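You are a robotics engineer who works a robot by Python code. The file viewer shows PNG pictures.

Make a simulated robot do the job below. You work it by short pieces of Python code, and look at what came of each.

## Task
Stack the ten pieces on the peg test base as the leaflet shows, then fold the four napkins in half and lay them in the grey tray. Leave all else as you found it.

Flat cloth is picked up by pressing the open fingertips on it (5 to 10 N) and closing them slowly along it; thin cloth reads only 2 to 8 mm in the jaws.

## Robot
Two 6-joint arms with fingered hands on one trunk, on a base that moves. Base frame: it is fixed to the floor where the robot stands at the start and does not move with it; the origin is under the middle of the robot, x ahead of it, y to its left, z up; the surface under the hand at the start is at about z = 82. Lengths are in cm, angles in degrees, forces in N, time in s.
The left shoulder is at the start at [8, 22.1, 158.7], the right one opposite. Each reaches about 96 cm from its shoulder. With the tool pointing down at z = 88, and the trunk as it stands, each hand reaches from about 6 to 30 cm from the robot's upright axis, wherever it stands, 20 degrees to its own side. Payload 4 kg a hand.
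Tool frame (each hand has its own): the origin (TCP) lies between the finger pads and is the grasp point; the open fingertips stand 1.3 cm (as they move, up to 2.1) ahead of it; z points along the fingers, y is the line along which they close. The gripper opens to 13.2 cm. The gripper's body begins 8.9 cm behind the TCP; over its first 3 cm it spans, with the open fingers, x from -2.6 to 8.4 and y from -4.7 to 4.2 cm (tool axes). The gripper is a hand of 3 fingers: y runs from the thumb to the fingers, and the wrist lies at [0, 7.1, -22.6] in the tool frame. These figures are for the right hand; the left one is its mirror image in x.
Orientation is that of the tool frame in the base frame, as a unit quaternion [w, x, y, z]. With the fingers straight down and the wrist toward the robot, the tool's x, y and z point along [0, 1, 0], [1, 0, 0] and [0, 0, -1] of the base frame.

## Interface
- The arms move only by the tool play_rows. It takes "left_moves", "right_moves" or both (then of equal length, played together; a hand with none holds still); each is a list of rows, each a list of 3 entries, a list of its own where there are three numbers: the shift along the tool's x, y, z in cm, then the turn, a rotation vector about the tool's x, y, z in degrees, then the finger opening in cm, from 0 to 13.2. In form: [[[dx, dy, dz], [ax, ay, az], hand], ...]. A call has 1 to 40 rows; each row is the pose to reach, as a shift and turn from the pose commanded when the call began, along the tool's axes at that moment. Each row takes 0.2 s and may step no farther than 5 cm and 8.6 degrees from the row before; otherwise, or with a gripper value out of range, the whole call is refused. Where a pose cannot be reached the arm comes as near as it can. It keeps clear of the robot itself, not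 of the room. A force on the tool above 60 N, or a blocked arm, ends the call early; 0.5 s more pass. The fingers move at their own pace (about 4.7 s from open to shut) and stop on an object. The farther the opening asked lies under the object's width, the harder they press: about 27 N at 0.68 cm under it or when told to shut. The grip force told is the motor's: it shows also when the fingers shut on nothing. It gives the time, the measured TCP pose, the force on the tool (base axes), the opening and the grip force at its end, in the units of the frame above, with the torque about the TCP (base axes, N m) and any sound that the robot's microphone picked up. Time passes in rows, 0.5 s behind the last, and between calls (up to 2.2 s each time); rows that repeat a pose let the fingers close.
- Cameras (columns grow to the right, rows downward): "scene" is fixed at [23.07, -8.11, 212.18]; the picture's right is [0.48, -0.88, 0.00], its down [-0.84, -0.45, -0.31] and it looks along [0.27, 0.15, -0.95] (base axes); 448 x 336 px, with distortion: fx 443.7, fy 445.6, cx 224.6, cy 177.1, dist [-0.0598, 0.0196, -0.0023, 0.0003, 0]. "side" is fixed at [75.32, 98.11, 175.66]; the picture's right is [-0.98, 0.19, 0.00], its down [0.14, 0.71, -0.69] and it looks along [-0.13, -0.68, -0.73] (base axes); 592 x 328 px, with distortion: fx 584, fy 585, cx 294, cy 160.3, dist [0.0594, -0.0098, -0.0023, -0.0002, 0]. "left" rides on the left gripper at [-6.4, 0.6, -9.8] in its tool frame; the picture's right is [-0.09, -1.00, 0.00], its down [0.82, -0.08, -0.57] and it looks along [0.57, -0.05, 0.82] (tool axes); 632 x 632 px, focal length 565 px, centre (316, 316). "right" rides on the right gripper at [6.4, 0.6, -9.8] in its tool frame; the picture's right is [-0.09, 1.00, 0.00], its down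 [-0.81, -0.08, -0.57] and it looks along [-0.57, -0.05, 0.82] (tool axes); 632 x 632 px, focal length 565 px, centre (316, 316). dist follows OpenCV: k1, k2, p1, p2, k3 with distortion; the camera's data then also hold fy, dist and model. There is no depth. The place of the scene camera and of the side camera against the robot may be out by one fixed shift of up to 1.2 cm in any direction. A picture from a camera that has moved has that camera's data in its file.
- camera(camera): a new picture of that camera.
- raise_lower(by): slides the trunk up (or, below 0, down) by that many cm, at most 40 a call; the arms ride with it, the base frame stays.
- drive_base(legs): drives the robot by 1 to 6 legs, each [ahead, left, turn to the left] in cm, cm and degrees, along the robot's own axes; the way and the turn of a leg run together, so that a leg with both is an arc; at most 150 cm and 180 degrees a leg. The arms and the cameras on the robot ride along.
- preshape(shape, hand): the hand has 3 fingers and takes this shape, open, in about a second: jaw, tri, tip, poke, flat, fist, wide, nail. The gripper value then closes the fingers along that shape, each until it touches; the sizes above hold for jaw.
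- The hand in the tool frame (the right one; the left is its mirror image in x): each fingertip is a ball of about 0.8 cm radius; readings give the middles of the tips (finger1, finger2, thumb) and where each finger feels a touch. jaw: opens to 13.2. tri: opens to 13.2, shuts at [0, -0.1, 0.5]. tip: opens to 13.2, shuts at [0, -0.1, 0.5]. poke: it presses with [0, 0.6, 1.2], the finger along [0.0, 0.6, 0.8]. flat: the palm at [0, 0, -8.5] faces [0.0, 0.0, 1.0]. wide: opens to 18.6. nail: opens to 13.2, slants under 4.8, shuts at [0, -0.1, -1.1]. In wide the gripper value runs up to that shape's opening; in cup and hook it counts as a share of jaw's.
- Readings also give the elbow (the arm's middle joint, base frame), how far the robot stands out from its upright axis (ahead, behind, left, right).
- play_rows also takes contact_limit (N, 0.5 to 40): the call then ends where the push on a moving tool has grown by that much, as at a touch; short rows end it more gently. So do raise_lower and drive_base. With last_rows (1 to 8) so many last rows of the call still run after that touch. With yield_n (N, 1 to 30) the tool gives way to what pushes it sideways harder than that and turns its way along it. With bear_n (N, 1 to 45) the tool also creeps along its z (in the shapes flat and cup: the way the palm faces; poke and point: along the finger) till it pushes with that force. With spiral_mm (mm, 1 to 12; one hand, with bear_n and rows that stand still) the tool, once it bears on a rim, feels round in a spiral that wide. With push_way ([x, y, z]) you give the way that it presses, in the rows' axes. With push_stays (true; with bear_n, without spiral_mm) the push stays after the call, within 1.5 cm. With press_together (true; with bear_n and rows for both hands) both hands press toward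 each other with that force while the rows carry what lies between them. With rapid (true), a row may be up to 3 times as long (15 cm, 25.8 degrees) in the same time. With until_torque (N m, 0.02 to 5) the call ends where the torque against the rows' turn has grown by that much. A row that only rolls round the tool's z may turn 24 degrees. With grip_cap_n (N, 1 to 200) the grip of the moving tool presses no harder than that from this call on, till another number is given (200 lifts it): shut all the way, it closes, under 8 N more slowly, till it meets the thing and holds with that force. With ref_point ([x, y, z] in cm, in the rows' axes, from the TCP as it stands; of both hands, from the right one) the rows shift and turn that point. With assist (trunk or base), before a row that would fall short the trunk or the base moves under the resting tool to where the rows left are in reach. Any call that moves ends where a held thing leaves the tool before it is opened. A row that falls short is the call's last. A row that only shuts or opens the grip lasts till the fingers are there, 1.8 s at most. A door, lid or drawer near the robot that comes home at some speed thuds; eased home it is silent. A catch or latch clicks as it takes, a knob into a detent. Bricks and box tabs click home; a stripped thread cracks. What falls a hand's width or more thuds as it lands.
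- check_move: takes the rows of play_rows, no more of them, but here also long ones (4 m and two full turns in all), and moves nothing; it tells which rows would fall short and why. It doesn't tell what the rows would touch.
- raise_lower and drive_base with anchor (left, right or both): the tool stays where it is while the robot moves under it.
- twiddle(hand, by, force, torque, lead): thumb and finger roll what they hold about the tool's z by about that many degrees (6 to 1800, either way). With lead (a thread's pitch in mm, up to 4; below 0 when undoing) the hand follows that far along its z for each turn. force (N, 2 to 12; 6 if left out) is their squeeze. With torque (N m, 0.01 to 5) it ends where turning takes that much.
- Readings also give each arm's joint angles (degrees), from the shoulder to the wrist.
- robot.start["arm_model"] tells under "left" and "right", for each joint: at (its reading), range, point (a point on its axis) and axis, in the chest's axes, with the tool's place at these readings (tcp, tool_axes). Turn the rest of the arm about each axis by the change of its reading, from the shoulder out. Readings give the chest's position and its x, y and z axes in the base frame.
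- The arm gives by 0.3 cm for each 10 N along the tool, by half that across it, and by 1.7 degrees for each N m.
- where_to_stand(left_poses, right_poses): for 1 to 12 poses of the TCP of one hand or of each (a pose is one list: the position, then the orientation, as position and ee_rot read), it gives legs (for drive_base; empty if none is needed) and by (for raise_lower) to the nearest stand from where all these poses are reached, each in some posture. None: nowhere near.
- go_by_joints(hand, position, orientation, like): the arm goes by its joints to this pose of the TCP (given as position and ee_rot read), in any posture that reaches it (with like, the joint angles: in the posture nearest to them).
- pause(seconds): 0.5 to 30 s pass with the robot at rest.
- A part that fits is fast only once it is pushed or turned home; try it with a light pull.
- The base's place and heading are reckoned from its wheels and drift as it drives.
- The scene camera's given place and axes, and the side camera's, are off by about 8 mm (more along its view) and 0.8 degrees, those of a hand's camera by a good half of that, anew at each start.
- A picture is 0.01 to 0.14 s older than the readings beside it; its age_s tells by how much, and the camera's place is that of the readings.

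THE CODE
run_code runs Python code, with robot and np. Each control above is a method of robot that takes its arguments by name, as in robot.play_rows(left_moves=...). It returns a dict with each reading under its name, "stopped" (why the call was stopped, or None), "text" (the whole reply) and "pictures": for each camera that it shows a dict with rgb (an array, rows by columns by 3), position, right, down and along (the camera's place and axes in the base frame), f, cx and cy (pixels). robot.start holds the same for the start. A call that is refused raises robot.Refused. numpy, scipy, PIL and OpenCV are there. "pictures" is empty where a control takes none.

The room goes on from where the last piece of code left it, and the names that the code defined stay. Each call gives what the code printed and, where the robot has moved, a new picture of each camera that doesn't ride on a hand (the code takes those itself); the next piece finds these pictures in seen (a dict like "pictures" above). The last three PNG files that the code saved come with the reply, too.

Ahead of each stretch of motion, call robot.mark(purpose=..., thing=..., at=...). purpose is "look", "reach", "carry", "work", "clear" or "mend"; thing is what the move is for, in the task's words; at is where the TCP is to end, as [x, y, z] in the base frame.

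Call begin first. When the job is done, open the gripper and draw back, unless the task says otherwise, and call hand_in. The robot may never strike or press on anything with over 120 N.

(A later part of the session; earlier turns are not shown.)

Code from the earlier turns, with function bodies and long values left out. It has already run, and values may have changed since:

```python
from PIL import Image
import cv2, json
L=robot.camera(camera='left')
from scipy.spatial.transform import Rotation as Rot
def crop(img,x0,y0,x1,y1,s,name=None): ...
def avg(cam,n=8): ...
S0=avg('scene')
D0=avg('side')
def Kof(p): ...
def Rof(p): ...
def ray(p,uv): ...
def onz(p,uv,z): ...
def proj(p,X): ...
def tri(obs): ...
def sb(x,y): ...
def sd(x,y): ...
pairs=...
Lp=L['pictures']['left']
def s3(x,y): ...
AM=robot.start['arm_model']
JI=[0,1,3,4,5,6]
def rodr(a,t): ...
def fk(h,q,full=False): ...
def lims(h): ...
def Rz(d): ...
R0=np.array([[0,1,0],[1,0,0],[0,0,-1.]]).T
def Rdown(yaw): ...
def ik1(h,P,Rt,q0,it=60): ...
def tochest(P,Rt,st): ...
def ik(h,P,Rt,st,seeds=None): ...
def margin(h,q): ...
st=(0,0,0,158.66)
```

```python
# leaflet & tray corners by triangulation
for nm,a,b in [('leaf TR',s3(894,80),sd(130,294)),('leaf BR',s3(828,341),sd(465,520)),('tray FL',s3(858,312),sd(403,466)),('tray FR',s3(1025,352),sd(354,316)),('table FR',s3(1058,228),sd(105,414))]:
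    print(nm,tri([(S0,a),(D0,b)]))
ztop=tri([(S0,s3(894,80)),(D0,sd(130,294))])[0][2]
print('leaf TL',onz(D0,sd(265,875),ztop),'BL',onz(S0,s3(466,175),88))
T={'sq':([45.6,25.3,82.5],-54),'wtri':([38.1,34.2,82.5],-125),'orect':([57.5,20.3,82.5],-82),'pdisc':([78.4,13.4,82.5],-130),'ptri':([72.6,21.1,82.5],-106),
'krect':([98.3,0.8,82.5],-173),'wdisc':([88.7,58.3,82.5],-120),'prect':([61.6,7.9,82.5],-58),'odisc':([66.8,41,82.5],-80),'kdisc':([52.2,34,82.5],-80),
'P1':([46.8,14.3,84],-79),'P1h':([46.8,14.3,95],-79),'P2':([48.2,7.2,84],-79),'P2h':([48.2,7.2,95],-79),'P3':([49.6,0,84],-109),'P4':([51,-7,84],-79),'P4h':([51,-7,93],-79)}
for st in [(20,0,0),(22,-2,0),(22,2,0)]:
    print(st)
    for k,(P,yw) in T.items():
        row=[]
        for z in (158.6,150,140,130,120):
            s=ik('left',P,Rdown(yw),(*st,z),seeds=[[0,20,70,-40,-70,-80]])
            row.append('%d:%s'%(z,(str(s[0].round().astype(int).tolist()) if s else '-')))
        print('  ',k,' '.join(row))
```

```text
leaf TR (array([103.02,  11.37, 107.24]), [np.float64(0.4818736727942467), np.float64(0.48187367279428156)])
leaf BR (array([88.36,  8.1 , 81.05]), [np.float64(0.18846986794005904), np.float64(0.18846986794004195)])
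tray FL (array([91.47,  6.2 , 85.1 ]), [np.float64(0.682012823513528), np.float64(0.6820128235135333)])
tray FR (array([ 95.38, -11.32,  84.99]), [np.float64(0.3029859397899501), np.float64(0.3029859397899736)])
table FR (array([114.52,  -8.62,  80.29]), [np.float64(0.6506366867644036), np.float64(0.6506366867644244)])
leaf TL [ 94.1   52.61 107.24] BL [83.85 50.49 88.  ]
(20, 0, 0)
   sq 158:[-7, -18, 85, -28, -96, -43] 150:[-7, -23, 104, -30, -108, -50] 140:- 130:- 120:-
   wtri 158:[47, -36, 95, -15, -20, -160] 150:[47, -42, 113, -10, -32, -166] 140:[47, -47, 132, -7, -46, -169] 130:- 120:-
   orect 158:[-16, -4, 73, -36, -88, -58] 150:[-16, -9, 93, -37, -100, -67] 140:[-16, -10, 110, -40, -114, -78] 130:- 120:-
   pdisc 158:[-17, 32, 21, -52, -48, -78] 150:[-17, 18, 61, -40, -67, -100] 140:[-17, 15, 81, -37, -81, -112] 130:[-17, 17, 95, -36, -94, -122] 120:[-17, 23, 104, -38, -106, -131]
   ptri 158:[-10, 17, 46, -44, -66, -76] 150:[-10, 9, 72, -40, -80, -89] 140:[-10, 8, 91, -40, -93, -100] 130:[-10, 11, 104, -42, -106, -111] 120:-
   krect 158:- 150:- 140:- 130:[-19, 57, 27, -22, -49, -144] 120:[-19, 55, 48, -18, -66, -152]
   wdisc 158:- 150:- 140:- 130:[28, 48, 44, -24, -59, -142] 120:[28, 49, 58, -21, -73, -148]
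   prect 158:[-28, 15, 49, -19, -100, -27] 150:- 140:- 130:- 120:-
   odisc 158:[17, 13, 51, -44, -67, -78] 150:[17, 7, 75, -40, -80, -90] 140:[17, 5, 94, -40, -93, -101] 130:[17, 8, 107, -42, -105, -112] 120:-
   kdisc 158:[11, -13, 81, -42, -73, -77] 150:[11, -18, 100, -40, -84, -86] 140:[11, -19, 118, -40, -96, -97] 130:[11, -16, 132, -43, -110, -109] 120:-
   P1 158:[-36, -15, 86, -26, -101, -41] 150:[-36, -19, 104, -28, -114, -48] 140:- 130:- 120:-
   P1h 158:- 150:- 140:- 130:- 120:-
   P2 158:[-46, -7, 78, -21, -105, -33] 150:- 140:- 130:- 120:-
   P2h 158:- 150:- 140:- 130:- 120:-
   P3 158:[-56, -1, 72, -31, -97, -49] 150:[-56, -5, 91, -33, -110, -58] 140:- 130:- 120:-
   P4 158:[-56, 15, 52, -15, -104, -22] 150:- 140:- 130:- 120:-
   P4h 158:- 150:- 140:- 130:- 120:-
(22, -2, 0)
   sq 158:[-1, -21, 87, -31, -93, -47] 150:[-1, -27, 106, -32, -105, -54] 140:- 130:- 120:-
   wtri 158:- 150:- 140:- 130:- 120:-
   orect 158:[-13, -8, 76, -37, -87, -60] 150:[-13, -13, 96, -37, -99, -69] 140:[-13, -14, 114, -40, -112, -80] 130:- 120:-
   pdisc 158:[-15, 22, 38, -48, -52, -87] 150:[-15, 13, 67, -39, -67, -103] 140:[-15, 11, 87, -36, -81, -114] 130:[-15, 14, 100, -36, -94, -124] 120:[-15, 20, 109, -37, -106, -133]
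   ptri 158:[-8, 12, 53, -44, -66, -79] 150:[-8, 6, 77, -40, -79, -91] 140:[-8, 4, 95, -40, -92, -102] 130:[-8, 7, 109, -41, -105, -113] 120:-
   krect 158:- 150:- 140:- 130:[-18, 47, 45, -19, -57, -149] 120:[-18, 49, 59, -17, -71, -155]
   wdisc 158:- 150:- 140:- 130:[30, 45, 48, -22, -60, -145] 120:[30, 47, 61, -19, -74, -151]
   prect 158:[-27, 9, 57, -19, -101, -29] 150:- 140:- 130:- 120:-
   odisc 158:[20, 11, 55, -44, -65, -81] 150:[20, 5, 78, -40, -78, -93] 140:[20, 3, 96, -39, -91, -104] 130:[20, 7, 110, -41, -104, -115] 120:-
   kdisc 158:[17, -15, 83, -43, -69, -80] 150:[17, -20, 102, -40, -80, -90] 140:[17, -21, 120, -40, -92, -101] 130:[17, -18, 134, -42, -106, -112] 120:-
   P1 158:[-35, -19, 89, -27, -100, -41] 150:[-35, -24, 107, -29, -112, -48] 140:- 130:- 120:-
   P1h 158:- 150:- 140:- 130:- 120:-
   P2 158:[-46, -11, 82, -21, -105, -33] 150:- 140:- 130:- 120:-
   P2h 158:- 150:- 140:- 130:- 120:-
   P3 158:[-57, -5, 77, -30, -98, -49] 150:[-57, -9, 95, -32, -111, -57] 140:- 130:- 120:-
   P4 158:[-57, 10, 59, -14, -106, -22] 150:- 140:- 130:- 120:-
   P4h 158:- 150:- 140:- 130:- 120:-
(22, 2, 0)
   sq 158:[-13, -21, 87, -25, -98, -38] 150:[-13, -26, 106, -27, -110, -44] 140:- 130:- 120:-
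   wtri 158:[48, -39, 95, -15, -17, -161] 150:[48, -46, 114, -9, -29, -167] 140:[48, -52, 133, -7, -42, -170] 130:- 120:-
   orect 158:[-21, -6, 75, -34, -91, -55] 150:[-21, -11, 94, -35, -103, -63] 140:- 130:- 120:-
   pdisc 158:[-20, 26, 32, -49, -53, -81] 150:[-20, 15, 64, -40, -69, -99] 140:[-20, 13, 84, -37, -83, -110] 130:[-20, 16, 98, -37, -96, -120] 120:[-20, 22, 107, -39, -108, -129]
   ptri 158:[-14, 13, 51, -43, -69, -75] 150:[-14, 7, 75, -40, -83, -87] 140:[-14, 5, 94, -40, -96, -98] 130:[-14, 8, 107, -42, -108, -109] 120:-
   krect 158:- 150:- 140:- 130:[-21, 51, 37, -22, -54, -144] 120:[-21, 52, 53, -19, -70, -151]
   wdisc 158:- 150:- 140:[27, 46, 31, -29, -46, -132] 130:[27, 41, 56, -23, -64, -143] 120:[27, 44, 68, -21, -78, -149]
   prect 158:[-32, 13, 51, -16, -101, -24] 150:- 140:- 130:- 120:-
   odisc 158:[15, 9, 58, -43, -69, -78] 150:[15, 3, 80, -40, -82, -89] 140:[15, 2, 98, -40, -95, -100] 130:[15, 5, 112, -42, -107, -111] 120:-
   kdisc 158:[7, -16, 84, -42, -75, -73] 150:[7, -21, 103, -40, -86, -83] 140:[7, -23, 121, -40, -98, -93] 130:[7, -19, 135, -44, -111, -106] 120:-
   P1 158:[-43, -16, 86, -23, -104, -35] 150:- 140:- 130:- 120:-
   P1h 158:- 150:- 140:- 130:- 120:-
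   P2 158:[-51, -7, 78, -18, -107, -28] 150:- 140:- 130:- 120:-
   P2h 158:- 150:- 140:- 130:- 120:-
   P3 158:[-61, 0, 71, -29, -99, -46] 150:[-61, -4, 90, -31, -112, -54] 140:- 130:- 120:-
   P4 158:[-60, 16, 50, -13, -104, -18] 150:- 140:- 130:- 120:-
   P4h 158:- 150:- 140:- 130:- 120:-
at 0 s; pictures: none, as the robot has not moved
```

```python
def aik(h,P,Rt,st):
    # closed form, unflipped wrist; returns q or None
    p,r=tochest(P,Rt,st);m=AM[h];s=1 if h=='left' else -1
    W=p+r@np.array([0,7.1,-22.6]);sh=np.array(m['point'][1])
    d=W-sh;az=np.arctan2(d[1],d[0]);rr=np.hypot(d[0],d[1]);D=np.hypot(rr,d[2]);l1,l2=37.69,34.42
    if D>l1+l2-0.6 or D<15: return None
    a1=np.arctan2(d[2],rr)-np.arccos((l1*l1+D*D-l2*l2)/(2*l1*D))
    a2=np.arctan2(d[2]-l1*np.sin(a1),rr-l1*np.cos(a1))
    q2=41.78+np.degrees(a1)+42.25; q3=34.46+np.degrees(a2-a1)-(42.25-19.91)
    af=a2+np.radians(19.91-13.57)
    f=np.array([np.cos(af)*np.cos(az),np.cos(af)*np.sin(az),np.sin(af)]);n=np.array([np.sin(az),-np.cos(az),0])
    g=r@np.array([0,-0.634,0.773])
    q5=-np.degrees(np.arccos(f@g));k=np.cross(g,f);k/=np.linalg.norm(k)
    q4=np.degrees(np.arctan2(np.cross(n,k)@(-f),n@k))
    q6=np.degrees(np.arctan2(np.cross(k,-r[:,0])@(-g),k@(-r[:,0])))
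    return np.array([s*np.degrees(az),q2,q3,s*q4,q5,s*q6])
print(aik('left',[46.8,14.3,86],Rdown(-120),(0,0,0,158)),aik('right',robot.start['right_position'],Rdown(0),(0,0,0,158.66)))
def mg(h,P,yw,st,side):
    q=aik(h,P,Rdown(yw),st)
    if q is None: return -99
    if np.sign(q[5])*(1 if h=='left' else -1)!=side: return -50
    return min(margin(h,q),(-q[4]-10))
picks={'sq':([45.6,25.3],[-54,-144,36,126]),'wtri':([38.1,34.2],[116,-5,-125]),'orect':([57.5,20.3],[98,-82]),'pdisc':([78.4,13.4],range(-180,180,20)),'ptri':([72.6,21.1],[14,134,-106]),
'krect':([98.3,0.8],[-173,7]),'krectL':([98.3,0.8],[97,-83]),'wdisc':([88.7,58.3],range(-180,180,20)),'prect':([61.6,7.9],[122,-58]),'odisc':([66.8,41],range(-180,180,20)),'kdisc':([52.2,34],range(-180,180,20))}
places={'P1':([46.8,14.3],93,range(-169,180,30)),'P2':([48.2,7.2],91.5,[101,-79]),'P2L':([48.2,7.2],91.5,[11,-169]),'P3':([49.6,0],90,[11,131,-109]),'P4':([51,-7],89,[11,101,-79,-169])}
def evalst(h,xy,side,verbose=False):
    out={}
    for k,(P,ys) in picks.items():
        out[k]=max((round(min(mg(h,[*P,82],y,(*xy,z),side),mg(h,[*P,88],y,(*xy,z),side))),y,z) for y in ys for z in ((158.6,) if k not in('krect','krectL','wdisc','pdisc') else (158.6,150,140,130,120)))
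    for k,(P,zh,ys) in places.items():
        out[k]=max((round(min(mg(h,[*P,83],y,(*xy,158.6),side),mg(h,[*P,zh],y,(*xy,158.6),side))),y) for y in ys)
    return out
for h in ('left','right'):
  for side in (1,-1):
    res=[]
    for x in range(10,29,3):
        for y in range(-18,40,4):
            o=evalst(h,(x,y,0),side)
            sc_=sorted(v[0] for k,v in o.items() if k not in('krectL','P2L'))
            res.append((sum(min(s,8) for s in sc_),x,y,o))
    res.sort(key=lambda r:-r[0])
    print(h,side)
    for r in res[:4]: print('  ',r)
```

```text
[-21.49   2.72  72.68 -40.84 -73.55 -87.19] [  -3.28   30.51   43.7     2.27 -113.7     3.45]
left 1
   (79, 28, -14, {'sq': (26, -144, 158.6), 'wtri': (11, -125, 158.6), 'orect': (13, 98, 158.6), 'pdisc': (44, 140, 150), 'ptri': (43, 134, 158.6), 'krect': (-25, 7, 120), 'krectL': (29, 97, 140), 'wdisc': (35, -180, 120), 'prect': (45, 122, 158.6), 'odisc': (44, 160, 158.6), 'kdisc': (36, -160, 158.6), 'P1': (23, 161), 'P2': (25, 101), 'P2L': (-4, 11), 'P3': (22, 131), 'P4': (35, 101)})
   (77, 28, -18, {'sq': (30, -144, 158.6), 'wtri': (12, -125, 158.6), 'orect': (10, 98, 158.6), 'pdisc': (43, 140, 158.6), 'ptri': (40, 134, 158.6), 'krect': (-27, 7, 120), 'krectL': (27, 97, 140), 'wdisc': (22, -160, 120), 'prect': (40, 122, 158.6), 'odisc': (38, -180, 158.6), 'kdisc': (36, -160, 158.6), 'P1': (29, 161), 'P2': (16, 101), 'P2L': (7, -169), 'P3': (25, 131), 'P4': (33, 101)})
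   (54, 19, -6, {'sq': (30, 126, 158.6), 'wtri': (9, 116, 158.6), 'orect': (26, 98, 158.6), 'pdisc': (42, 140, 150), 'ptri': (41, 134, 158.6), 'krect': (-50, -173, 130), 'krectL': (-99, 97, 158.6), 'wdisc': (30, -180, 120), 'prect': (41, 122, 158.6), 'odisc': (40, 160, 158.6), 'kdisc': (48, 160, 158.6), 'P1': (32, 131), 'P2': (39, 101), 'P2L': (-4, 11), 'P3': (19, 131), 'P4': (36, 101)})
   (54, 22, -10, {'sq': (22, 126, 158.6), 'wtri': (20, -125, 158.6), 'orect': (20, 98, 158.6), 'pdisc': (46, 140, 150), 'ptri': (46, 134, 158.6), 'krect': (-50, -173, 130), 'krectL': (17, 97, 120), 'wdisc': (30, -180, 120), 'prect': (45, 122, 158.6), 'odisc': (42, 160, 158.6), 'kdisc': (42, 160, 158.6), 'P1': (31, 131), 'P2': (35, 101), 'P2L': (-5, 11), 'P3': (22, 131), 'P4': (37, 101)})
left -1
   (112, 25, -14, {'sq': (35, -54, 158.6), 'wtri': (21, -5, 158.6), 'orect': (37, -82, 158.6), 'pdisc': (42, -120, 158.6), 'ptri': (46, -106, 158.6), 'krect': (10, -173, 140), 'krectL': (-1, -83, 120), 'wdisc': (28, -100, 120), 'prect': (9, -58, 158.6), 'odisc': (41, -80, 158.6), 'kdisc': (42, -80, 158.6), 'P1': (26, -109), 'P2': (12, -79), 'P2L': (18, -169), 'P3': (18, -109), 'P4': (40, -169)})
   (112, 28, -14, {'sq': (38, -54, 158.6), 'wtri': (25, -5, 158.6), 'orect': (38, -82, 158.6), 'pdisc': (43, -120, 158.6), 'ptri': (46, -106, 158.6), 'krect': (9, -173, 140), 'krectL': (4, -83, 130), 'wdisc': (31, -80, 120), 'prect': (9, -58, 158.6), 'odisc': (42, -80, 158.6), 'kdisc': (44, -60, 158.6), 'P1': (26, -79), 'P2': (11, -79), 'P2L': (19, -169), 'P3': (15, -109), 'P4': (38, -169)})
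   (109, 22, -10, {'sq': (27, -54, 158.6), 'wtri': (16, -5, 158.6), 'orect': (30, -82, 158.6), 'pdisc': (43, -140, 150), 'ptri': (47, -106, 158.6), 'krect': (11, -173, 130), 'krectL': (-50, 97, 120), 'wdisc': (27, -100, 120), 'prect': (7, -58, 158.6), 'odisc': (40, -80, 158.6), 'kdisc': (48, -80, 158.6), 'P1': (32, -109), 'P2': (6, -79), 'P2L': (28, -169), 'P3': (15, -109), 'P4': (48, -169)})
   (109, 28, -18, {'sq': (42, -54, 158.6), 'wtri': (26, -5, 158.6), 'orect': (44, -82, 158.6), 'pdisc': (44, -120, 150), 'ptri': (42, -106, 158.6), 'krect': (5, -173, 140), 'krectL': (5, -83, 130), 'wdisc': (8, -120, 120), 'prect': (13, -58, 158.6), 'odisc': (38, -80, 158.6), 'kdisc': (47, -60, 158.6), 'P1': (28, -79), 'P2': (19, -79), 'P2L': (-5, 11), 'P3': (21, -109), 'P4': (33, -169)})
right 1
   (79, 28, 30, {'sq': (27, -144, 158.6), 'wtri': (12, -125, 158.6), 'orect': (13, 98, 158.6), 'pdisc': (44, 140, 150), 'ptri': (43, 134, 158.6), 'krect': (-25, 7, 120), 'krectL': (29, 97, 140), 'wdisc': (35, -180, 120), 'prect': (45, 122, 158.6), 'odisc': (44, 160, 158.6), 'kdisc': (37, -160, 158.6), 'P1': (24, 161), 'P2': (25, 101), 'P2L': (-4, 11), 'P3': (23, 131), 'P4': (35, 101)})
   (77, 28, 26, {'sq': (30, -144, 158.6), 'wtri': (12, -125, 158.6), 'orect': (10, 98, 158.6), 'pdisc': (43, 140, 158.6), 'ptri': (40, 134, 158.6), 'krect': (-27, 7, 120), 'krectL': (27, 97, 140), 'wdisc': (22, -160, 120), 'prect': (39, 122, 158.6), 'odisc': (38, -180, 158.6), 'kdisc': (36, -160, 158.6), 'P1': (29, 161), 'P2': (16, 101), 'P2L': (9, -169), 'P3': (25, 131), 'P4': (32, 101)})
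   (54, 19, 38, {'sq': (29, 126, 158.6), 'wtri': (9, 116, 158.6), 'orect': (25, 98, 158.6), 'pdisc': (42, 140, 150), 'ptri': (41, 134, 158.6), 'krect': (-50, -173, 130), 'krectL': (-99, 97, 158.6), 'wdisc': (31, -180, 120), 'prect': (41, 122, 158.6), 'odisc': (40, 160, 158.6), 'kdisc': (48, 160, 158.6), 'P1': (32, 131), 'P2': (39, 101), 'P2L': (-5, 11), 'P3': (20, 131), 'P4': (36, 101)})
   (54, 22, 34, {'sq': (21, 126, 158.6), 'wtri': (20, -125, 158.6), 'orect': (20, 98, 158.6), 'pdisc': (46, 140, 150), 'ptri': (46, 134, 158.6), 'krect': (-50, -173, 130), 'krectL': (17, 97, 120), 'wdisc': (29, -180, 120), 'prect': (46, 122, 158.6), 'odisc': (41, 160, 158.6), 'kdisc': (42, 160, 158.6), 'P1': (31, 131), 'P2': (35, 101), 'P2L': (-6, 11), 'P3': (23, 131), 'P4': (37, 101)})
right -1
   (112, 25, 30, {'sq': (35, -54, 158.6), 'wtri': (22, -5, 158.6), 'orect': (37, -82, 158.6), 'pdisc': (42, -120, 158.6), 'ptri': (46, -106, 158.6), 'krect': (10, -173, 140), 'krectL': (-1, -83, 120), 'wdisc': (27, -100, 120), 'prect': (9, -58, 158.6), 'odisc': (41, -80, 158.6), 'kdisc': (42, -80, 158.6), 'P1': (26, -109), 'P2': (12, -79), 'P2L': (17, -169), 'P3': (18, -109), 'P4': (40, -169)})
   (112, 28, 30, {'sq': (39, -54, 158.6), 'wtri': (25, -5, 158.6), 'orect': (39, -82, 158.6), 'pdisc': (43, -120, 158.6), 'ptri': (46, -106, 158.6), 'krect': (9, -173, 140), 'krectL': (4, -83, 130), 'wdisc': (31, -80, 120), 'prect': (9, -58, 158.6), 'odisc': (42, -80, 158.6), 'kdisc': (44, -60, 158.6), 'P1': (27, -79), 'P2': (11, -79), 'P2L': (19, -169), 'P3': (15, -109), 'P4': (38, -169)})
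   (110, 22, 34, {'sq': (27, -54, 158.6), 'wtri': (16, -5, 158.6), 'orect': (31, -82, 158.6), 'pdisc': (42, -140, 150), 'ptri': (47, -106, 158.6), 'krect': (11, -173, 130), 'krectL': (-50, 97, 120), 'wdisc': (26, -100, 120), 'prect': (7, -58, 158.6), 'odisc': (40, -80, 158.6), 'kdisc': (48, -80, 158.6), 'P1': (32, -109), 'P2': (7, -79), 'P2L': (28, -169), 'P3': (15, -109), 'P4': (47, -169)})
   (109, 28, 26, {'sq': (43, -54, 158.6), 'wtri': (26, -5, 158.6), 'orect': (44, -82, 158.6), 'pdisc': (44, -100, 158.6), 'ptri': (42, -106, 158.6), 'krect': (5, -173, 140), 'krectL': (5, -83, 130), 'wdisc': (8, -120, 120), 'prect': (13, -58, 158.6), 'odisc': (37, -80, 158.6), 'kdisc': (47, -60, 158.6), 'P1': (28, -79), 'P2': (20, -79), 'P2L': (-5, 11), 'P3': (22, -109), 'P4': (33, -169)})
at 0 s; pictures: none, as the robot has not moved
```

```python
from scipy.spatial.transform import Slerp
from scipy.interpolate import CubicSpline, PchipInterpolator
def q2R(q): return Rot.from_quat([q[1],q[2],q[3],q[0]]).as_matrix()
def R2q(R_): x,y,z,w=Rot.from_matrix(R_).as_quat(); return [float(w),float(x),float(y),float(z)]
ST={'r':robot.start}
def pose(h): r=ST['r']; return np.array(r[h+'_position'],float),q2R(r[h+'_ee_rot'])
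def yawof(R_): return np.degrees(np.arctan2(R_[1,1],R_[0,1]))
def row(P0,Ra,P,Rb,w): return [(Ra.T@(np.array(P)-P0)).round(3).tolist(),np.degrees(Rot.from_matrix(Ra.T@Rb).as_rotvec()).round(3).tolist(),float(round(w,2))]
stand=(20.9,28.2,11)
def eqv(P,yw): return Rz(-stand[2])@(np.array(P,float)-[stand[0],stand[1],0]),Rdown(yw-stand[2])
seq=[([78.4,13.4,88],-60),([78.4,13.4,82.3],-115),([46.8,14.3,94],-109),([46.8,14.3,84],-109),([57.5,20.3,82.3],-82),([48.2,7.2,93],-79),([48.2,7.2,84],-79),([44,25,94],-60),([38.1,34.2,82.3],-5),([38.1,34.2,90],-5),([49.6,0,92],-109),([49.6,0,84],-109),([45.6,25.3,82.3],-54),([51,-7,91],-79),([51,-7,84],-79),([51,-7,84],-169),([61.6,7.9,82.3],-58),([61.6,7.9,91],-58)]
P0,Ra=pose('right')
rows=[row(P0,Ra,*eqv(P,y),8) for P,y in seq]
for (P,y) in seq:
    q=aik('right',P,Rdown(y),(*stand,158.6)); print(P,y,None if q is None else q.round())
for a,b in [(0,7),(7,13),(13,18)]:
    try: print(robot.check_move(right_moves=rows[:1]+rows[a:b])['text'])
    except Exception as e: print(e)
for h,P,y in [('right',[98.3,0.8,82.3],-173),('left',[88.7,58.3,82.3],160),('left',[46.8,14.3,94],101),('left',[46.8,14.3,94],70)]:
    for z in (158.6,145,140,135,130):
        q=aik(h,P,Rdown(y),(*stand,z)); print(h,P,z,None if q is None else q.round())
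```

```text
[78.4, 13.4, 88] -60 [ 12.  22.  48.  33. -93.  54.]
[78.4, 13.4, 82.3] -115 [ 12.  15.  49.  45. -55.  90.]
[46.8, 14.3, 94] -109 [ 13. -40. 118.  40. -70.  95.]
[46.8, 14.3, 84] -109 [ 13. -34.  97.  45. -59.  85.]
[57.5, 20.3, 82.3] -82 [ -1. -12.  80.  42. -71.  78.]
[48.2, 7.2, 93] -79 [  36.  -30.  111.   32. -105.   56.]
[48.2, 7.2, 84] -79 [ 36. -25.  92.  31. -93.  49.]
[44, 25, 94] -60 [-26. -30. 113.  40. -81.  91.]
[38.1, 34.2, 82.3] -5 [-54.  -9.  77.  37. -86.  61.]
[38.1, 34.2, 90] -5 [-54. -14.  95.  37. -96.  69.]
[49.6, 0, 92] -109 [  57.  -26.  108.   35. -100.   64.]
[49.6, 0, 84] -109 [ 57. -22.  90.  34. -90.  57.]
[45.6, 25.3, 82.3] -54 [-24. -20.  87.  42. -73.  73.]
[51, -7, 91] -79 [  60.  -12.   96.   21. -117.   34.]
[51, -7, 84] -79 [  60.   -9.   80.   20. -106.   30.]
[51, -7, 84] -169 [ 67. -23.  91.  43. -59.  94.]
[61.6, 7.9, 82.3] -58 [ 22.  -2.  70.  28. -97.  43.]
[61.6, 7.9, 91] -58 [  22.   -7.   91.   30. -110.   51.]
right hand would fall short: row 4, 7, 8 (row 4: the arm would meet the robot's body; short by 0.9 cm and 0.0 degrees; another posture of the arm reaches the last pose; with assist the robot looks for a place from which the rows are in reach)
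right fingertips at the last pose, as now bent (base frame): [[23.8, -33.2, 83.6], [21.4, -33.2, 83.6], [22.6, -18.3, 83.7]]
right hand would fall short: row 5, 6, 7 (row 5: the arm would meet the robot's body; short by 14.4 cm and 41.0 degrees; another posture of the arm reaches the last pose; with assist the robot looks for a place from which the rows are in reach)
right fingertips at the last pose, as now bent (base frame): [[27.8, -13.8, 81.9], [25.6, -14.8, 81.9], [20.4, -0.8, 82.0]]
right hand would fall short: row 2, 4, 5 (row 2: joint 5 at its end (1 is at the shoulder); short by 3.4 cm and 2.0 degrees; another posture of the arm reaches the last pose; with assist the robot looks for a place from which the rows are in reach)
right fingertips at the last pose, as now bent (base frame): [[39.7, -34.2, 90.6], [37.5, -35.1, 90.6], [33.2, -20.7, 90.7]]
right [98.3, 0.8, 82.3] 158.6 None
right [98.3, 0.8, 82.3] 145 [ 19.  41.  30.  17. -34. 154.]
right [98.3, 0.8, 82.3] 140 [ 19.  36.  48.  13. -47. 160.]
right [98.3, 0.8, 82.3] 135 [ 19.  34.  59.  11. -56. 162.]
right [98.3, 0.8, 82.3] 130 [ 19.  35.  67.  10. -64. 164.]
left [88.7, 58.3, 82.3] 158.6 None
left [88.7, 58.3, 82.3] 145 [ -2.  39.  35.  28. -41. 135.]
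left [88.7, 58.3, 82.3] 140 [ -2.  34.  51.  23. -52. 142.]
left [88.7, 58.3, 82.3] 135 [ -2.  33.  61.  21. -61. 146.]
left [88.7, 58.3, 82.3] 130 [ -2.  34.  69.  19. -68. 149.]
left [46.8, 14.3, 94] 158.6 [-66.  -2.  91.  19. -54. 150.]
left [46.8, 14.3, 94] 145 [-66.  -1. 112.  15. -75. 157.]
left [46.8, 14.3, 94] 140 [-66.   2. 118.  15. -83. 159.]
left [46.8, 14.3, 94] 135 [-66.   6. 123.  15. -92. 162.]
left [46.8, 14.3, 94] 130 [ -66.   11.  127.   15. -100.  164.]
left [46.8, 14.3, 94] 158.6 [-62.   2.  87.  35. -70. 114.]
left [46.8, 14.3, 94] 145 [-62.   3. 108.  33. -89. 127.]
left [46.8, 14.3, 94] 140 [-62.   5. 114.  33. -96. 131.]
left [46.8, 14.3, 94] 135 [ -62.    9.  119.   34. -102.  136.]
left [46.8, 14.3, 94] 130 [ -62.   14.  122.   35. -109.  141.]
at 0 s; pictures: scene, side
```

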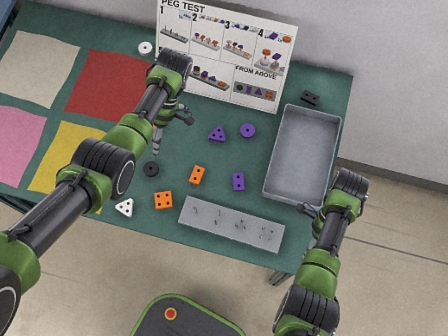

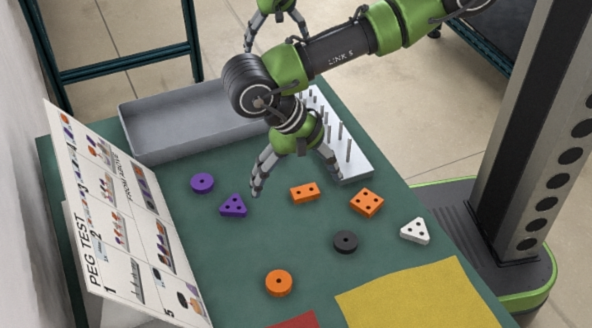

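```python
def feas(h,P,yw,stand):
    P0,Ra=pose(h)
    Pe=Rz(-stand[2])@(np.array(P,float)-[stand[0],stand[1],0]); ye=yw-stand[2]
    s=1 if h=='left' else -1
    rows=[row(P0,Ra,[50,22*s,90],Rdown(np.sign(ye)*70),8),row(P0,Ra,Pe,Rdown(ye),8)]
    t=robot.check_move(**{h+'_moves':rows})['text'].split('\n')[0]
    return 'ok' if 'short' not in t else t[t.find('(')+1:][:70]
tests=[([78.4,13.4,82.3],-115),([46.8,14.3,94],-109),([46.8,14.3,96],-79),([46.8,14.3,84],-79),([57.5,20.3,82.3],-82),([48.2,7.2,93],-79),([38.1,34.2,82.3],-5),([38.1,34.2,90],-5),([49.6,0,92],-109),([45.6,25.3,82.3],-54),([45.6,25.3,92],-54),([51,-7,90],-79),([51,-7,92],-169),([61.6,7.9,90],-58)]
for stand in [(16,26,11),(13.5,26,11),(13.5,22,11),(14,24,0)]:
    print(stand)
    for P,y in tests:
        q=aik('right',P,Rdown(y),(*stand,158.6)); print('  ',P,y,None if q is None else q.round(),feas('right',P,y,stand))
    for h,P,y in [('right',[98.3,0.8,82.3],-173),('left',[88.7,58.3,82.3],165)]:
        print('  ',h,[(z,None if (q:=aik(h,P,Rdown(y),(*stand,z))) is None else q.round().tolist()) for z in (135,130,125,120)])
```

```text
(16, 26, 11)
   [78.4, 13.4, 82.3] -115 None ok
   [46.8, 14.3, 94] -109 [  5. -33. 115.  38. -68. 105.] ok
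   [46.8, 14.3, 96] -79 [  7. -28. 115.  39. -93.  84.] ok
   [46.8, 14.3, 84] -79 [  7. -22.  91.  40. -78.  71.] ok
   [57.5, 20.3, 82.3] -82 [ -3.  -5.  73.  42. -70.  80.] ok
   [48.2, 7.2, 93] -79 [  26.  -24.  108.   36. -101.   66.] ok
   [38.1, 34.2, 82.3] -5 [-47.  -3.  71.  35. -89.  56.] ok
   [38.1, 34.2, 90] -5 [ -47.   -7.   89.   35. -100.   64.] ok
   [49.6, 0, 92] -109 [ 44. -22. 105.  38. -93.  75.] ok
   [45.6, 25.3, 82.3] -54 [-21. -13.  81.  41. -75.  73.] ok
   [45.6, 25.3, 92] -54 [-21. -18. 102.  39. -88.  84.] ok
   [51, -7, 90] -79 [  50.   -9.   91.   26. -112.   43.] ok
   [51, -7, 92] -169 [ 53. -25. 107.  35. -61. 116.] row 2: joint 5 at its end (1 is at the shoulder); short by 23.8 cm and
   [61.6, 7.9, 90] -58 [  17.    0.   81.   31. -106.   54.] ok
   right [(135, [16.0, 46.0, 38.0, 11.0, -46.0, 163.0]), (130, [16.0, 44.0, 50.0, 9.0, -56.0, 165.0]), (125, [16.0, 45.0, 57.0, 9.0, -64.0, 167.0]), (120, [16.0, 47.0, 63.0, 8.0, -71.0, 168.0])]
   left [(135, [-1.0, 45.0, 40.0, 20.0, -51.0, 147.0]), (130, [-1.0, 44.0, 51.0, 18.0, -60.0, 151.0]), (125, [-1.0, 44.0, 59.0, 17.0, -67.0, 153.0]), (120, [-1.0, 46.0, 64.0, 16.0, -74.0, 156.0])]
(13.5, 26, 11)
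   [78.4, 13.4, 82.3] -115 None row 2: the arm is stretched; short by 1.7 cm and 6.0 degrees; the last
   [46.8, 14.3, 94] -109 [  6. -29. 113.  38. -70. 106.] ok
   [46.8, 14.3, 96] -79 [  7. -24. 113.  39. -94.  84.] ok
   [46.8, 14.3, 84] -79 [  7. -19.  88.  40. -79.  72.] ok
   [57.5, 20.3, 82.3] -82 [ -2.  -1.  69.  42. -70.  79.] ok
   [48.2, 7.2, 93] -79 [  24.  -20.  105.   36. -101.   68.] ok
   [38.1, 34.2, 82.3] -5 [-44.  -0.  68.  33. -91.  53.] ok
   [38.1, 34.2, 90] -5 [ -44.   -5.   87.   34. -102.   61.] ok
   [49.6, 0, 92] -109 [ 41. -19. 103.  39. -92.  78.] ok
   [45.6, 25.3, 82.3] -54 [-19. -10.  78.  40. -77.  71.] ok
   [45.6, 25.3, 92] -54 [-19. -15. 100.  39. -90.  82.] ok
   [51, -7, 90] -79 [  47.   -6.   88.   27. -111.   46.] ok
   [51, -7, 92] -169 [ 48. -22. 105.  33. -59. 120.] row 2: joint 5 at its end (1 is at the shoulder); short by 22.4 cm and
   [61.6, 7.9, 90] -58 [  17.    4.   77.   31. -105.   54.] ok
   right [(135, None), (130, [16.0, 52.0, 36.0, 10.0, -50.0, 164.0]), (125, [16.0, 51.0, 46.0, 9.0, -59.0, 166.0]), (120, [16.0, 52.0, 53.0, 8.0, -66.0, 167.0])]
   left [(135, None), (130, [-1.0, 51.0, 38.0, 19.0, -54.0, 149.0]), (125, [-1.0, 50.0, 48.0, 17.0, -62.0, 152.0]), (120, [-1.0, 51.0, 54.0, 16.0, -69.0, 155.0])]
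(13.5, 22, 11)
   [78.4, 13.4, 82.3] -115 None row 2: the arm is stretched; short by 1.9 cm and 7.0 degrees; the last
   [46.8, 14.3, 94] -109 [ -6. -28. 112.  35. -64. 116.] ok
   [46.8, 14.3, 96] -79 [ -3. -23. 112.  39. -88.  92.] ok
   [46.8, 14.3, 84] -79 [ -3. -18.  88.  41. -73.  79.] ok
   [57.5, 20.3, 82.3] -82 [ -8.   1.  67.  43. -66.  84.] ok
   [48.2, 7.2, 93] -79 [ 15. -21. 106.  38. -96.  76.] ok
   [38.1, 34.2, 82.3] -5 [-47.   5.  62.  35. -88.  56.] ok
   [38.1, 34.2, 90] -5 [ -47.    0.   82.   35. -100.   64.] ok
   [49.6, 0, 92] -109 [ 32. -22. 105.  39. -86.  84.] ok
   [45.6, 25.3, 82.3] -54 [-25.  -7.  75.  41. -73.  76.] ok
   [45.6, 25.3, 92] -54 [-25. -12.  97.  39. -86.  87.] ok
   [51, -7, 90] -79 [  41.   -9.   91.   30. -108.   51.] ok
   [51, -7, 92] -169 [ 40. -25. 107.  30. -54. 128.] row 2: joint 5 at its end (1 is at the shoulder); short by 19.7 cm and
   [61.6, 7.9, 90] -58 [  11.    4.   77.   33. -102.   59.] ok
   right [(135, None), (130, [13.0, 51.0, 38.0, 7.0, -50.0, 169.0]), (125, [13.0, 50.0, 47.0, 6.0, -59.0, 170.0]), (120, [13.0, 51.0, 54.0, 6.0, -66.0, 171.0])]
   left [(135, None), (130, [2.0, 54.0, 32.0, 22.0, -52.0, 144.0]), (125, [2.0, 52.0, 44.0, 20.0, -62.0, 148.0]), (120, [2.0, 53.0, 50.0, 19.0, -69.0, 151.0])]
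(14, 24, 0)
   [78.4, 13.4, 82.3] -115 None row 2: the arm is stretched; short by 5.9 cm and 14.0 degrees; the las
   [46.8, 14.3, 94] -109 [-14. -22. 109.  35. -67. 115.] ok
   [46.8, 14.3, 96] -79 [-12. -18. 109.  39. -90.  91.] ok
   [46.8, 14.3, 84] -79 [-12. -13.  84.  41. -75.  78.] ok
   [57.5, 20.3, 82.3] -82 [-17.   7.  60.  43. -66.  82.] ok
   [48.2, 7.2, 93] -79 [  3. -16. 102.  38. -96.  77.] ok
   [38.1, 34.2, 82.3] -5 [-54.   9.  57.  33. -89.  52.] ok
   [38.1, 34.2, 90] -5 [ -54.    3.   78.   34. -102.   60.] ok
   [49.6, 0, 92] -109 [ 19. -17. 101.  39. -86.  87.] ok
   [45.6, 25.3, 82.3] -54 [-33.  -2.  70.  41. -76.  73.] ok
   [45.6, 25.3, 92] -54 [-33.  -7.  93.  39. -89.  85.] ok
   [51, -7, 90] -79 [  28.   -5.   87.   31. -107.   54.] ok
   [51, -7, 92] -169 [ 25. -20. 104.  28. -53. 134.] ok
   [61.6, 7.9, 90] -58 [  -0.   10.   70.   33. -101.   58.] ok
   right [(135, None), (130, None), (125, None), (120, [2.0, 62.0, 33.0, 7.0, -56.0, 170.0])]
   left [(135, [13.0, 40.0, 49.0, 21.0, -55.0, 145.0]), (130, [13.0, 40.0, 58.0, 20.0, -64.0, 148.0]), (125, [13.0, 41.0, 65.0, 19.0, -71.0, 151.0]), (120, [13.0, 43.0, 69.0, 18.0, -77.0, 153.0])]
at 0 s; pictures: scene, side
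```

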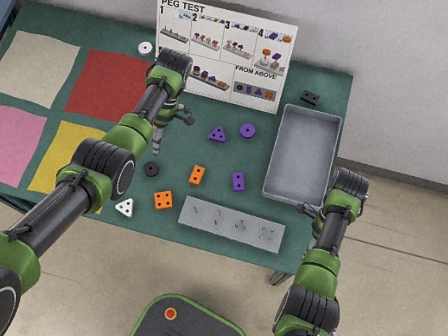

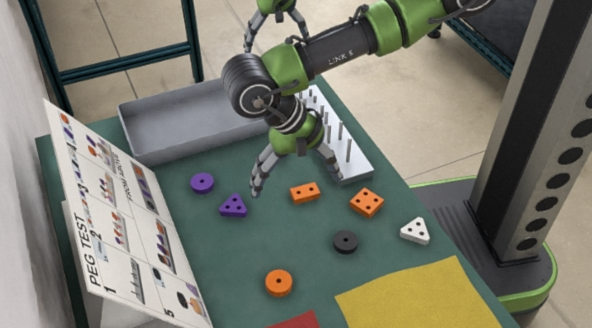

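```python
VIEWS=[]
def upd(r,show=True,h='right'):
    ST['r']=r
    if show:
        P,R_=pose(h); print('t',r['t'],h,P,'yaw %.2f'%yawof(R_),'tilt',np.degrees(R_[:2,2]),'F',r[h+'_contact_force'],'w',r[h+'_width'],'g',r[h+'_grasp_force'],'stop',r['stopped'],'base',r['robot x, y, heading'],'chest',r['chest position'][2])
        ex=[l for l in r['text'].split('\n') if not any(l.startswith(k+':') for k in robot.start.keys())]
        if ex: print('   ',ex)
    return r
def snap(h,n=4,name=None,tag=''):
    p=avg(h,n); P,R_=pose(h); p.update(h=h,P=P,R=R_,tag=tag,tips=ST['r'][h+'_fingertips'],base=ST['r']['robot x, y, heading']); VIEWS.append(p)
    if name: Image.fromarray(p['rgb']).save(name)
    return p
robot.mark(purpose='reach',thing='purple disc',at=[73.8,17.8,92.9])
r=upd(robot.drive_base(legs=[[18.4,24.35,11.1]])); print(r['text'])
v=snap('right',name='r.png'); v2=snap('left',name='l.png')
```

```text
t 3.0 right [73.31 16.77 92.93] yaw 10.87 tilt [-0.07 -0.09] F [0.8, -0.1, 0.4] w 13.18 g 0.0 stop None base [15.5, 24.95, 10.8] chest 158.66
t: 3.0
left_position: [69.67, 66.59, 98.65]
left_ee_rot: [-0.001, 0.637, 0.77, 0.0]
left_contact_force: [-0.5, 0.2, 0.2]
left_moment: [-0.03, -0.09, 0.01]
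left_width: 13.18
left_grasp_force: 0.0
left_shape: jaw
left_fingertips: [[-1.28, 7.42, 0.53], [1.18, 7.41, 0.49], [-0.01, -7.53, 0.46]]
left_joint angles: [8.1, 41.9, 0.0, 34.3, -5.8, -115.7, -8.7]
left_elbow: [45.8, 57.4, 133.3]
right_position: [73.31, 16.77, 92.93]
right_ee_rot: [0.0, 0.637, 0.771, -0.001]
right_contact_force: [0.8, -0.1, 0.4]
right_moment: [0.0, 0.12, 0.01]
right_width: 13.18
right_grasp_force: 0.0
right_shape: jaw
right_fingertips: [[1.23, 7.37, 0.52], [-1.17, 7.42, 0.45], [-0.04, -7.52, 0.44]]
right_joint angles: [-3.3, 29.4, 0.0, 46.1, 2.1, -115.4, 3.3]
right_elbow: [48.7, 10.3, 127.9]
trunk travel left (down, up): [-83.9, 0.1]
robot x, y, heading: [15.5, 24.95, 10.8]
stands out: [74.0, 29.0, 35.0, 30.0]
chest position: [16.11, 25.3, 158.66]
chest axes: [[0.9824, 0.1866, -0.0028], [-0.1866, 0.9824, 0.0003], [0.0028, 0.0002, 1.0]]
at 3 s; pictures: scene, side, r.png, l.png
```

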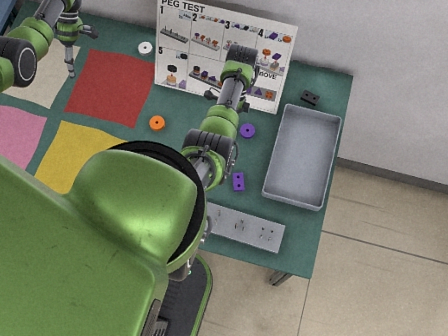

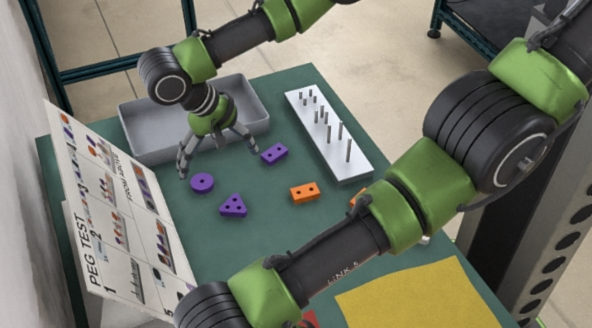

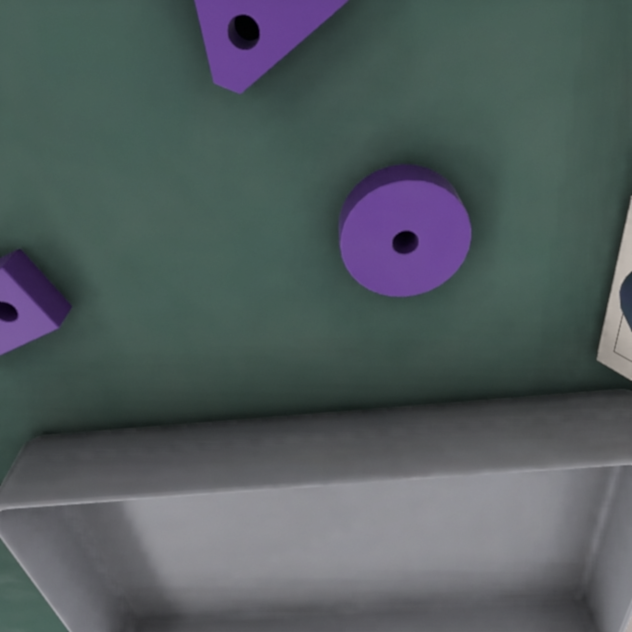

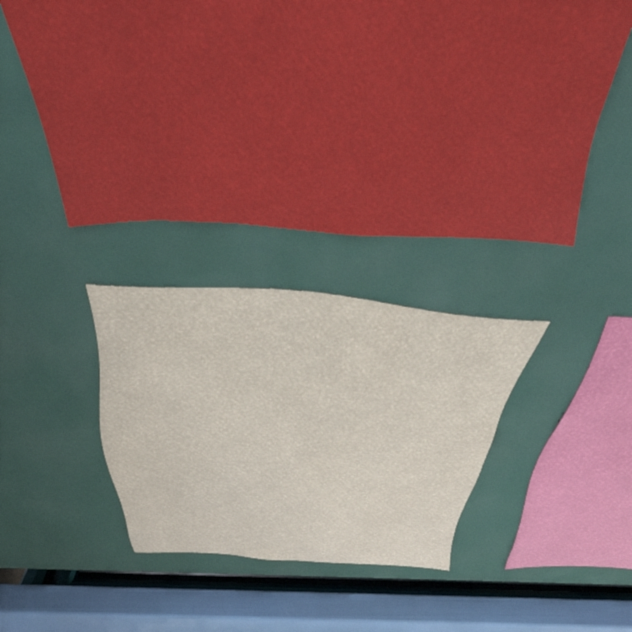

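```python
WCMD={'left':13.2,'right':13.2}
def dense(pts,rad=2.5):
    # pts: array n x k (first 3 = position); polyline with rounded corners
    pts=[np.array(p,float) for p in pts];out=[pts[0]]
    def ln(a,b): return max(np.linalg.norm((b-a)[:3]),np.linalg.norm((b-a)[3:6])/2,1e-6)
    for i in range(1,len(pts)-1):
        a,b,c=pts[i-1:i+2]
        rr=rad[i-1] if np.ndim(rad) else rad
        p=b+(a-b)*min(rr/ln(a,b),0.5 if i>1 else 0.9);q=b+(c-b)*min(rr/ln(b,c),0.5 if i<len(pts)-2 else 0.9)
        s=out[-1]
        out+=[s+(p-s)*t for t in np.linspace(0,1,30)[1:]]
        out+=[(1-t)**2*p+2*t*(1-t)*b+t*t*q for t in np.linspace(0,1,30)[1:]]
    s=out[-1];out+=[s+(pts[-1]-s)*t for t in np.linspace(0,1,30)[1:]]
    return np.array(out)
def Rpar(p): return Rot.from_rotvec(np.radians([p[4],p[5],0])).as_matrix()@Rdown(p[3])
def cur6(h,near=None):
    P,R_=pose(h)
    z=R_[:,2];ax=np.cross([0,0,-1],z);n=np.linalg.norm(ax);tv=ax/n*np.arctan2(n,-z[2]) if n>1e-9 else np.zeros(3)
    y=yawof(Rot.from_rotvec(-tv).as_matrix()@R_)
    ref=YAW[h] if near is None else near
    y=ref+(y-ref+180)%360-180
    return np.r_[P,y,np.degrees(tv[:2])]
YAW={'left':11,'right':11}
def plan(h,wps,v=4.0,om=7.8,rad=2.5,n=None,ease=2.0):
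    # wps: (P,yaw,width[,tilt]); yaw unwrapped
    c=cur6(h);pts=[np.r_[c,WCMD[h]]]
    for w in wps: pts.append(np.r_[w[0],w[1],(w[3] if len(w)>3 else [0,0]),w[2] if w[2] is not None else pts[-1][6]])
    D=dense(pts,rad);d=np.diff(D,axis=0)
    ds=np.maximum.reduce([np.linalg.norm(d[:,:3],axis=1)/v,np.linalg.norm(d[:,3:6],axis=1)/om,np.abs(d[:,6])/3*0+1e-9])
    S=np.r_[0,np.cumsum(ds)];Tt=S[-1]
    N=n or max(1,int(np.ceil(Tt+min(ease,2*np.sqrt(Tt)))))
    e=min(max(N-Tt,1e-3),N/2);t=np.arange(1,N+1.)
    f=np.where(t<e,t*t/(2*e),np.where(t>N-e,(N-e)-(N-t)**2/(2*e),t-e/2))/(N-e)
    return np.array([np.interp(f*Tt,S,D[:,k]) for k in range(7)]).T
def stnow(): r=ST['r'];b=r['robot x, y, heading'];return (b[0],b[1],b[2],r['chest position'][2])
def torows(h,Q): P0,Ra=pose(h);return [row(P0,Ra,q[:3],Rpar(q),np.clip(q[6],0,13.2)) for q in Q]
def move(h,wps,v=4.0,om=7.8,rad=2.5,check=True,show=True,hold=0,**kw):
    Q=plan(h,wps,v,om,rad);rows=torows(h,Q);rows+=[rows[-1]]*hold
    assert len(rows)<=40,len(rows)
    if check:
        t=robot.check_move(**{h+'_moves':rows})['text'].split('\n')[0]
        if 'fall short' in t: raise Exception(t)
    r=robot.play_rows(**{h+'_moves':rows},**kw);WCMD[h]=rows[-1][2];YAW[h]=Q[-1][3];upd(r,show,h);YAW[h]=cur6(h)[3];return r
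print(onz(v,[405,242],82.5), tri([(v,[405,242]),(D0,sd(605,543))]))
print(robot.check_move(right_moves=[[[0,0,0],[0,0,5],13]])['text'])
robot.mark(purpose='reach',thing='purple disc',at=[78.2,13.3,82.3])
r=move('right',[([74.5,17,92],-65,10.0)]); print(r['right_fingertips'])
v=snap('right',name='r1.png')
```

```text
[77.22 13.02 82.5 ] (array([78.38, 11.22, 79.57]), [np.float64(0.5380602523572378), np.float64(0.538060252357219)])
every row is in reach
right fingertips at the last pose, as now bent (base frame): [[80.5, 18.7, 92.5], [80.7, 16.3, 92.5], [65.8, 16.0, 92.6]]
t 6.6 right [74.41 17.02 92.11] yaw -64.71 tilt [-0.11 -0.03] F [0.5, 0.1, 0.5] w 10.04 g 0.0 stop None base [15.5, 24.94, 10.8] chest 158.66
    ["right joints allow a turn about the tool's z of: [90.0, -250.0]"]
[[1.26, 5.85, 0.49], [-1.27, 5.81, 0.47], [-0.02, -5.97, 0.37]]
at 7 s; pictures: scene, side, r1.png
```

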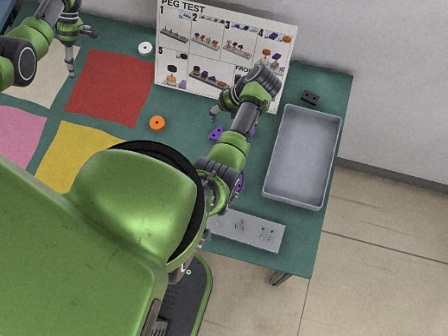

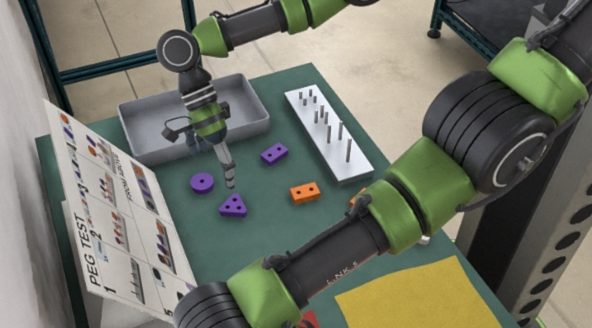

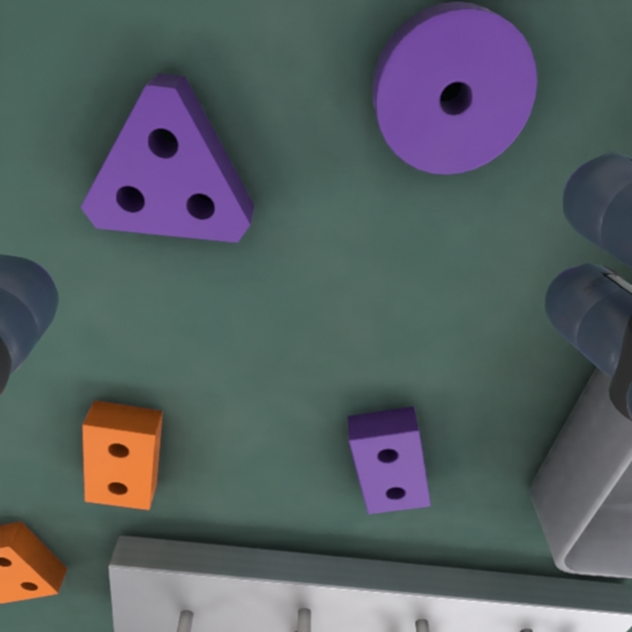

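```python
from scipy.ndimage import map_coordinates, gaussian_filter
VA,VB=VIEWS[0],VIEWS[2]
print(tri([(VA,[405,242]),(VB,[456,98])]),tri([(VA,[244,32]),(VB,[201,206])]))
# nominal camera in tool frame
CAM0={}
for h,p in (('right',VA),('left',VIEWS[1])):
    CAM0[h]=(p['R'].T@(p['position']-p['P']),p['R'].T@Rof(p).T); print(h,CAM0[h][0],CAM0[h][1].T.round(4))
print(VB['R'].T@(VB['position']-VB['P']),(VB['R'].T@Rof(VB).T).T.round(4))
for nm,uv in [('tri',[[147,84],[178,87],[253,222],[240,242],[94,228],[82,209],[163,143],[130,198],[201,206]]),('prect',[[350,441],[418,431],[430,506],[369,514],[388,456],[396,493]]),('orect',[[83,424],[155,435],[149,509],[85,501],[118,451],[117,488]]),('disc',[[377,105],[536,90],[456,98]])]:
    X=onz(VB,uv,82.3);print(nm,X[:,:2].tolist().__repr__()[:0],X[:,:2].round(2).tolist(),np.linalg.norm(X-np.roll(X,1,0),axis=1))
crop(VB['rgb'],60,0,560,260,3,'a.png')
```

```text
(array([77.35, 13.03, 82.19]), [np.float64(0.1648630304819435), np.float64(0.16486303048193396)]) (array([70.74, 20.12, 82.38]), [np.float64(0.17686347867883787), np.float64(0.17686347867885532)])
right [ 6.41  0.58 -9.69] [[-0.09  1.   -0.  ]
 [-0.81 -0.08 -0.57]
 [-0.57 -0.05  0.82]]
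left [-6.37  0.61 -9.81] [[-0.09 -1.    0.  ]
 [ 0.81 -0.07 -0.57]
 [ 0.57 -0.05  0.82]]
[ 6.39  0.57 -9.68] [[-0.09  1.   -0.  ]
 [-0.82 -0.08 -0.57]
 [-0.57 -0.05  0.82]]
tri  [[74.4, 22.93], [74.65, 21.96], [70.83, 18.29], [69.84, 18.52], [68.53, 23.89], [69.17, 24.41], [72.65, 22.06], [70.22, 22.81], [70.8, 20.28]] [4.47 1.01 5.3  1.01 5.53 0.82 4.2  2.55 2.59]
prect  [[60.96, 10.38], [62.76, 7.5], [57.64, 4.29], [55.83, 7.17], [60.59, 8.14], [58.03, 6.52]] [4.85 3.4  6.05 3.41 4.86 3.03]
orect  [[57.65, 23.05], [58.07, 19.61], [52.09, 18.83], [51.6, 22.25], [56.28, 21.16], [53.31, 20.77]] [4.9  3.47 6.04 3.46 4.8  2.99]
disc  [[76.35, 15.59], [78.57, 10.86], [77.45, 13.22]] [2.61 5.22 2.61]
at 7 s; pictures: a.png
```

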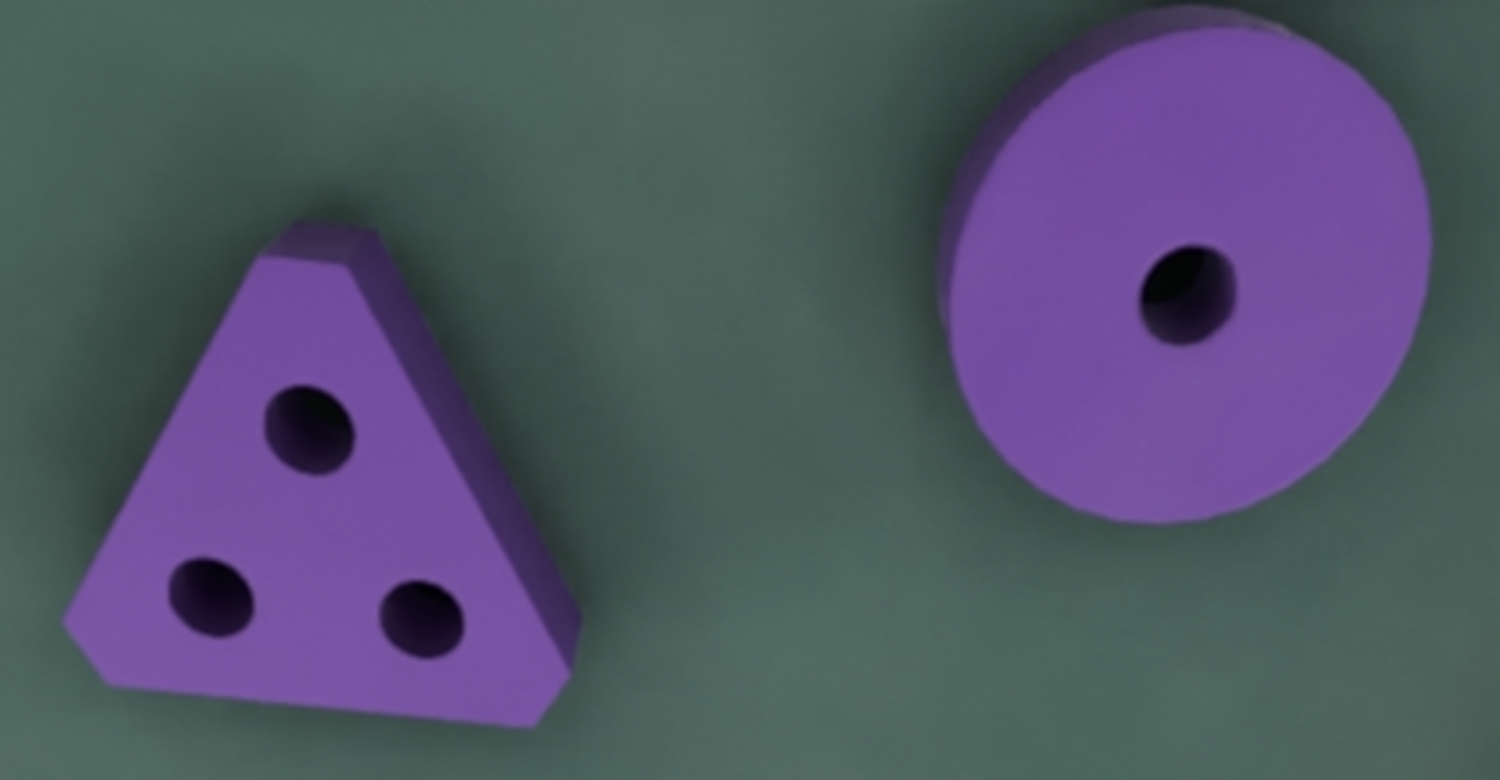

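```python
r=move('right',[([77.3,13.1,87.0],-140,7.2)]); print(r['right_fingertips'])
v=snap('right',name='r1.png')
print(v['R'].T@(v['position']-v['P']))
```

```text
t 9.5 right [77.26 13.07 86.95] yaw -140.05 tilt [-0.05 -0.1 ] F [0.5, -0.1, 0.5] w 7.24 g 0.0 stop None base [15.5, 24.94, 10.8] chest 158.66
    ["right joints allow a turn about the tool's z of: [20.0, -70.0]"]
[[1.26, 4.37, 0.49], [-1.23, 4.34, 0.51], [-0.07, -4.51, 0.36]]
[ 6.38  0.59 -9.69]
at 9 s; pictures: scene, side, r1.png
```

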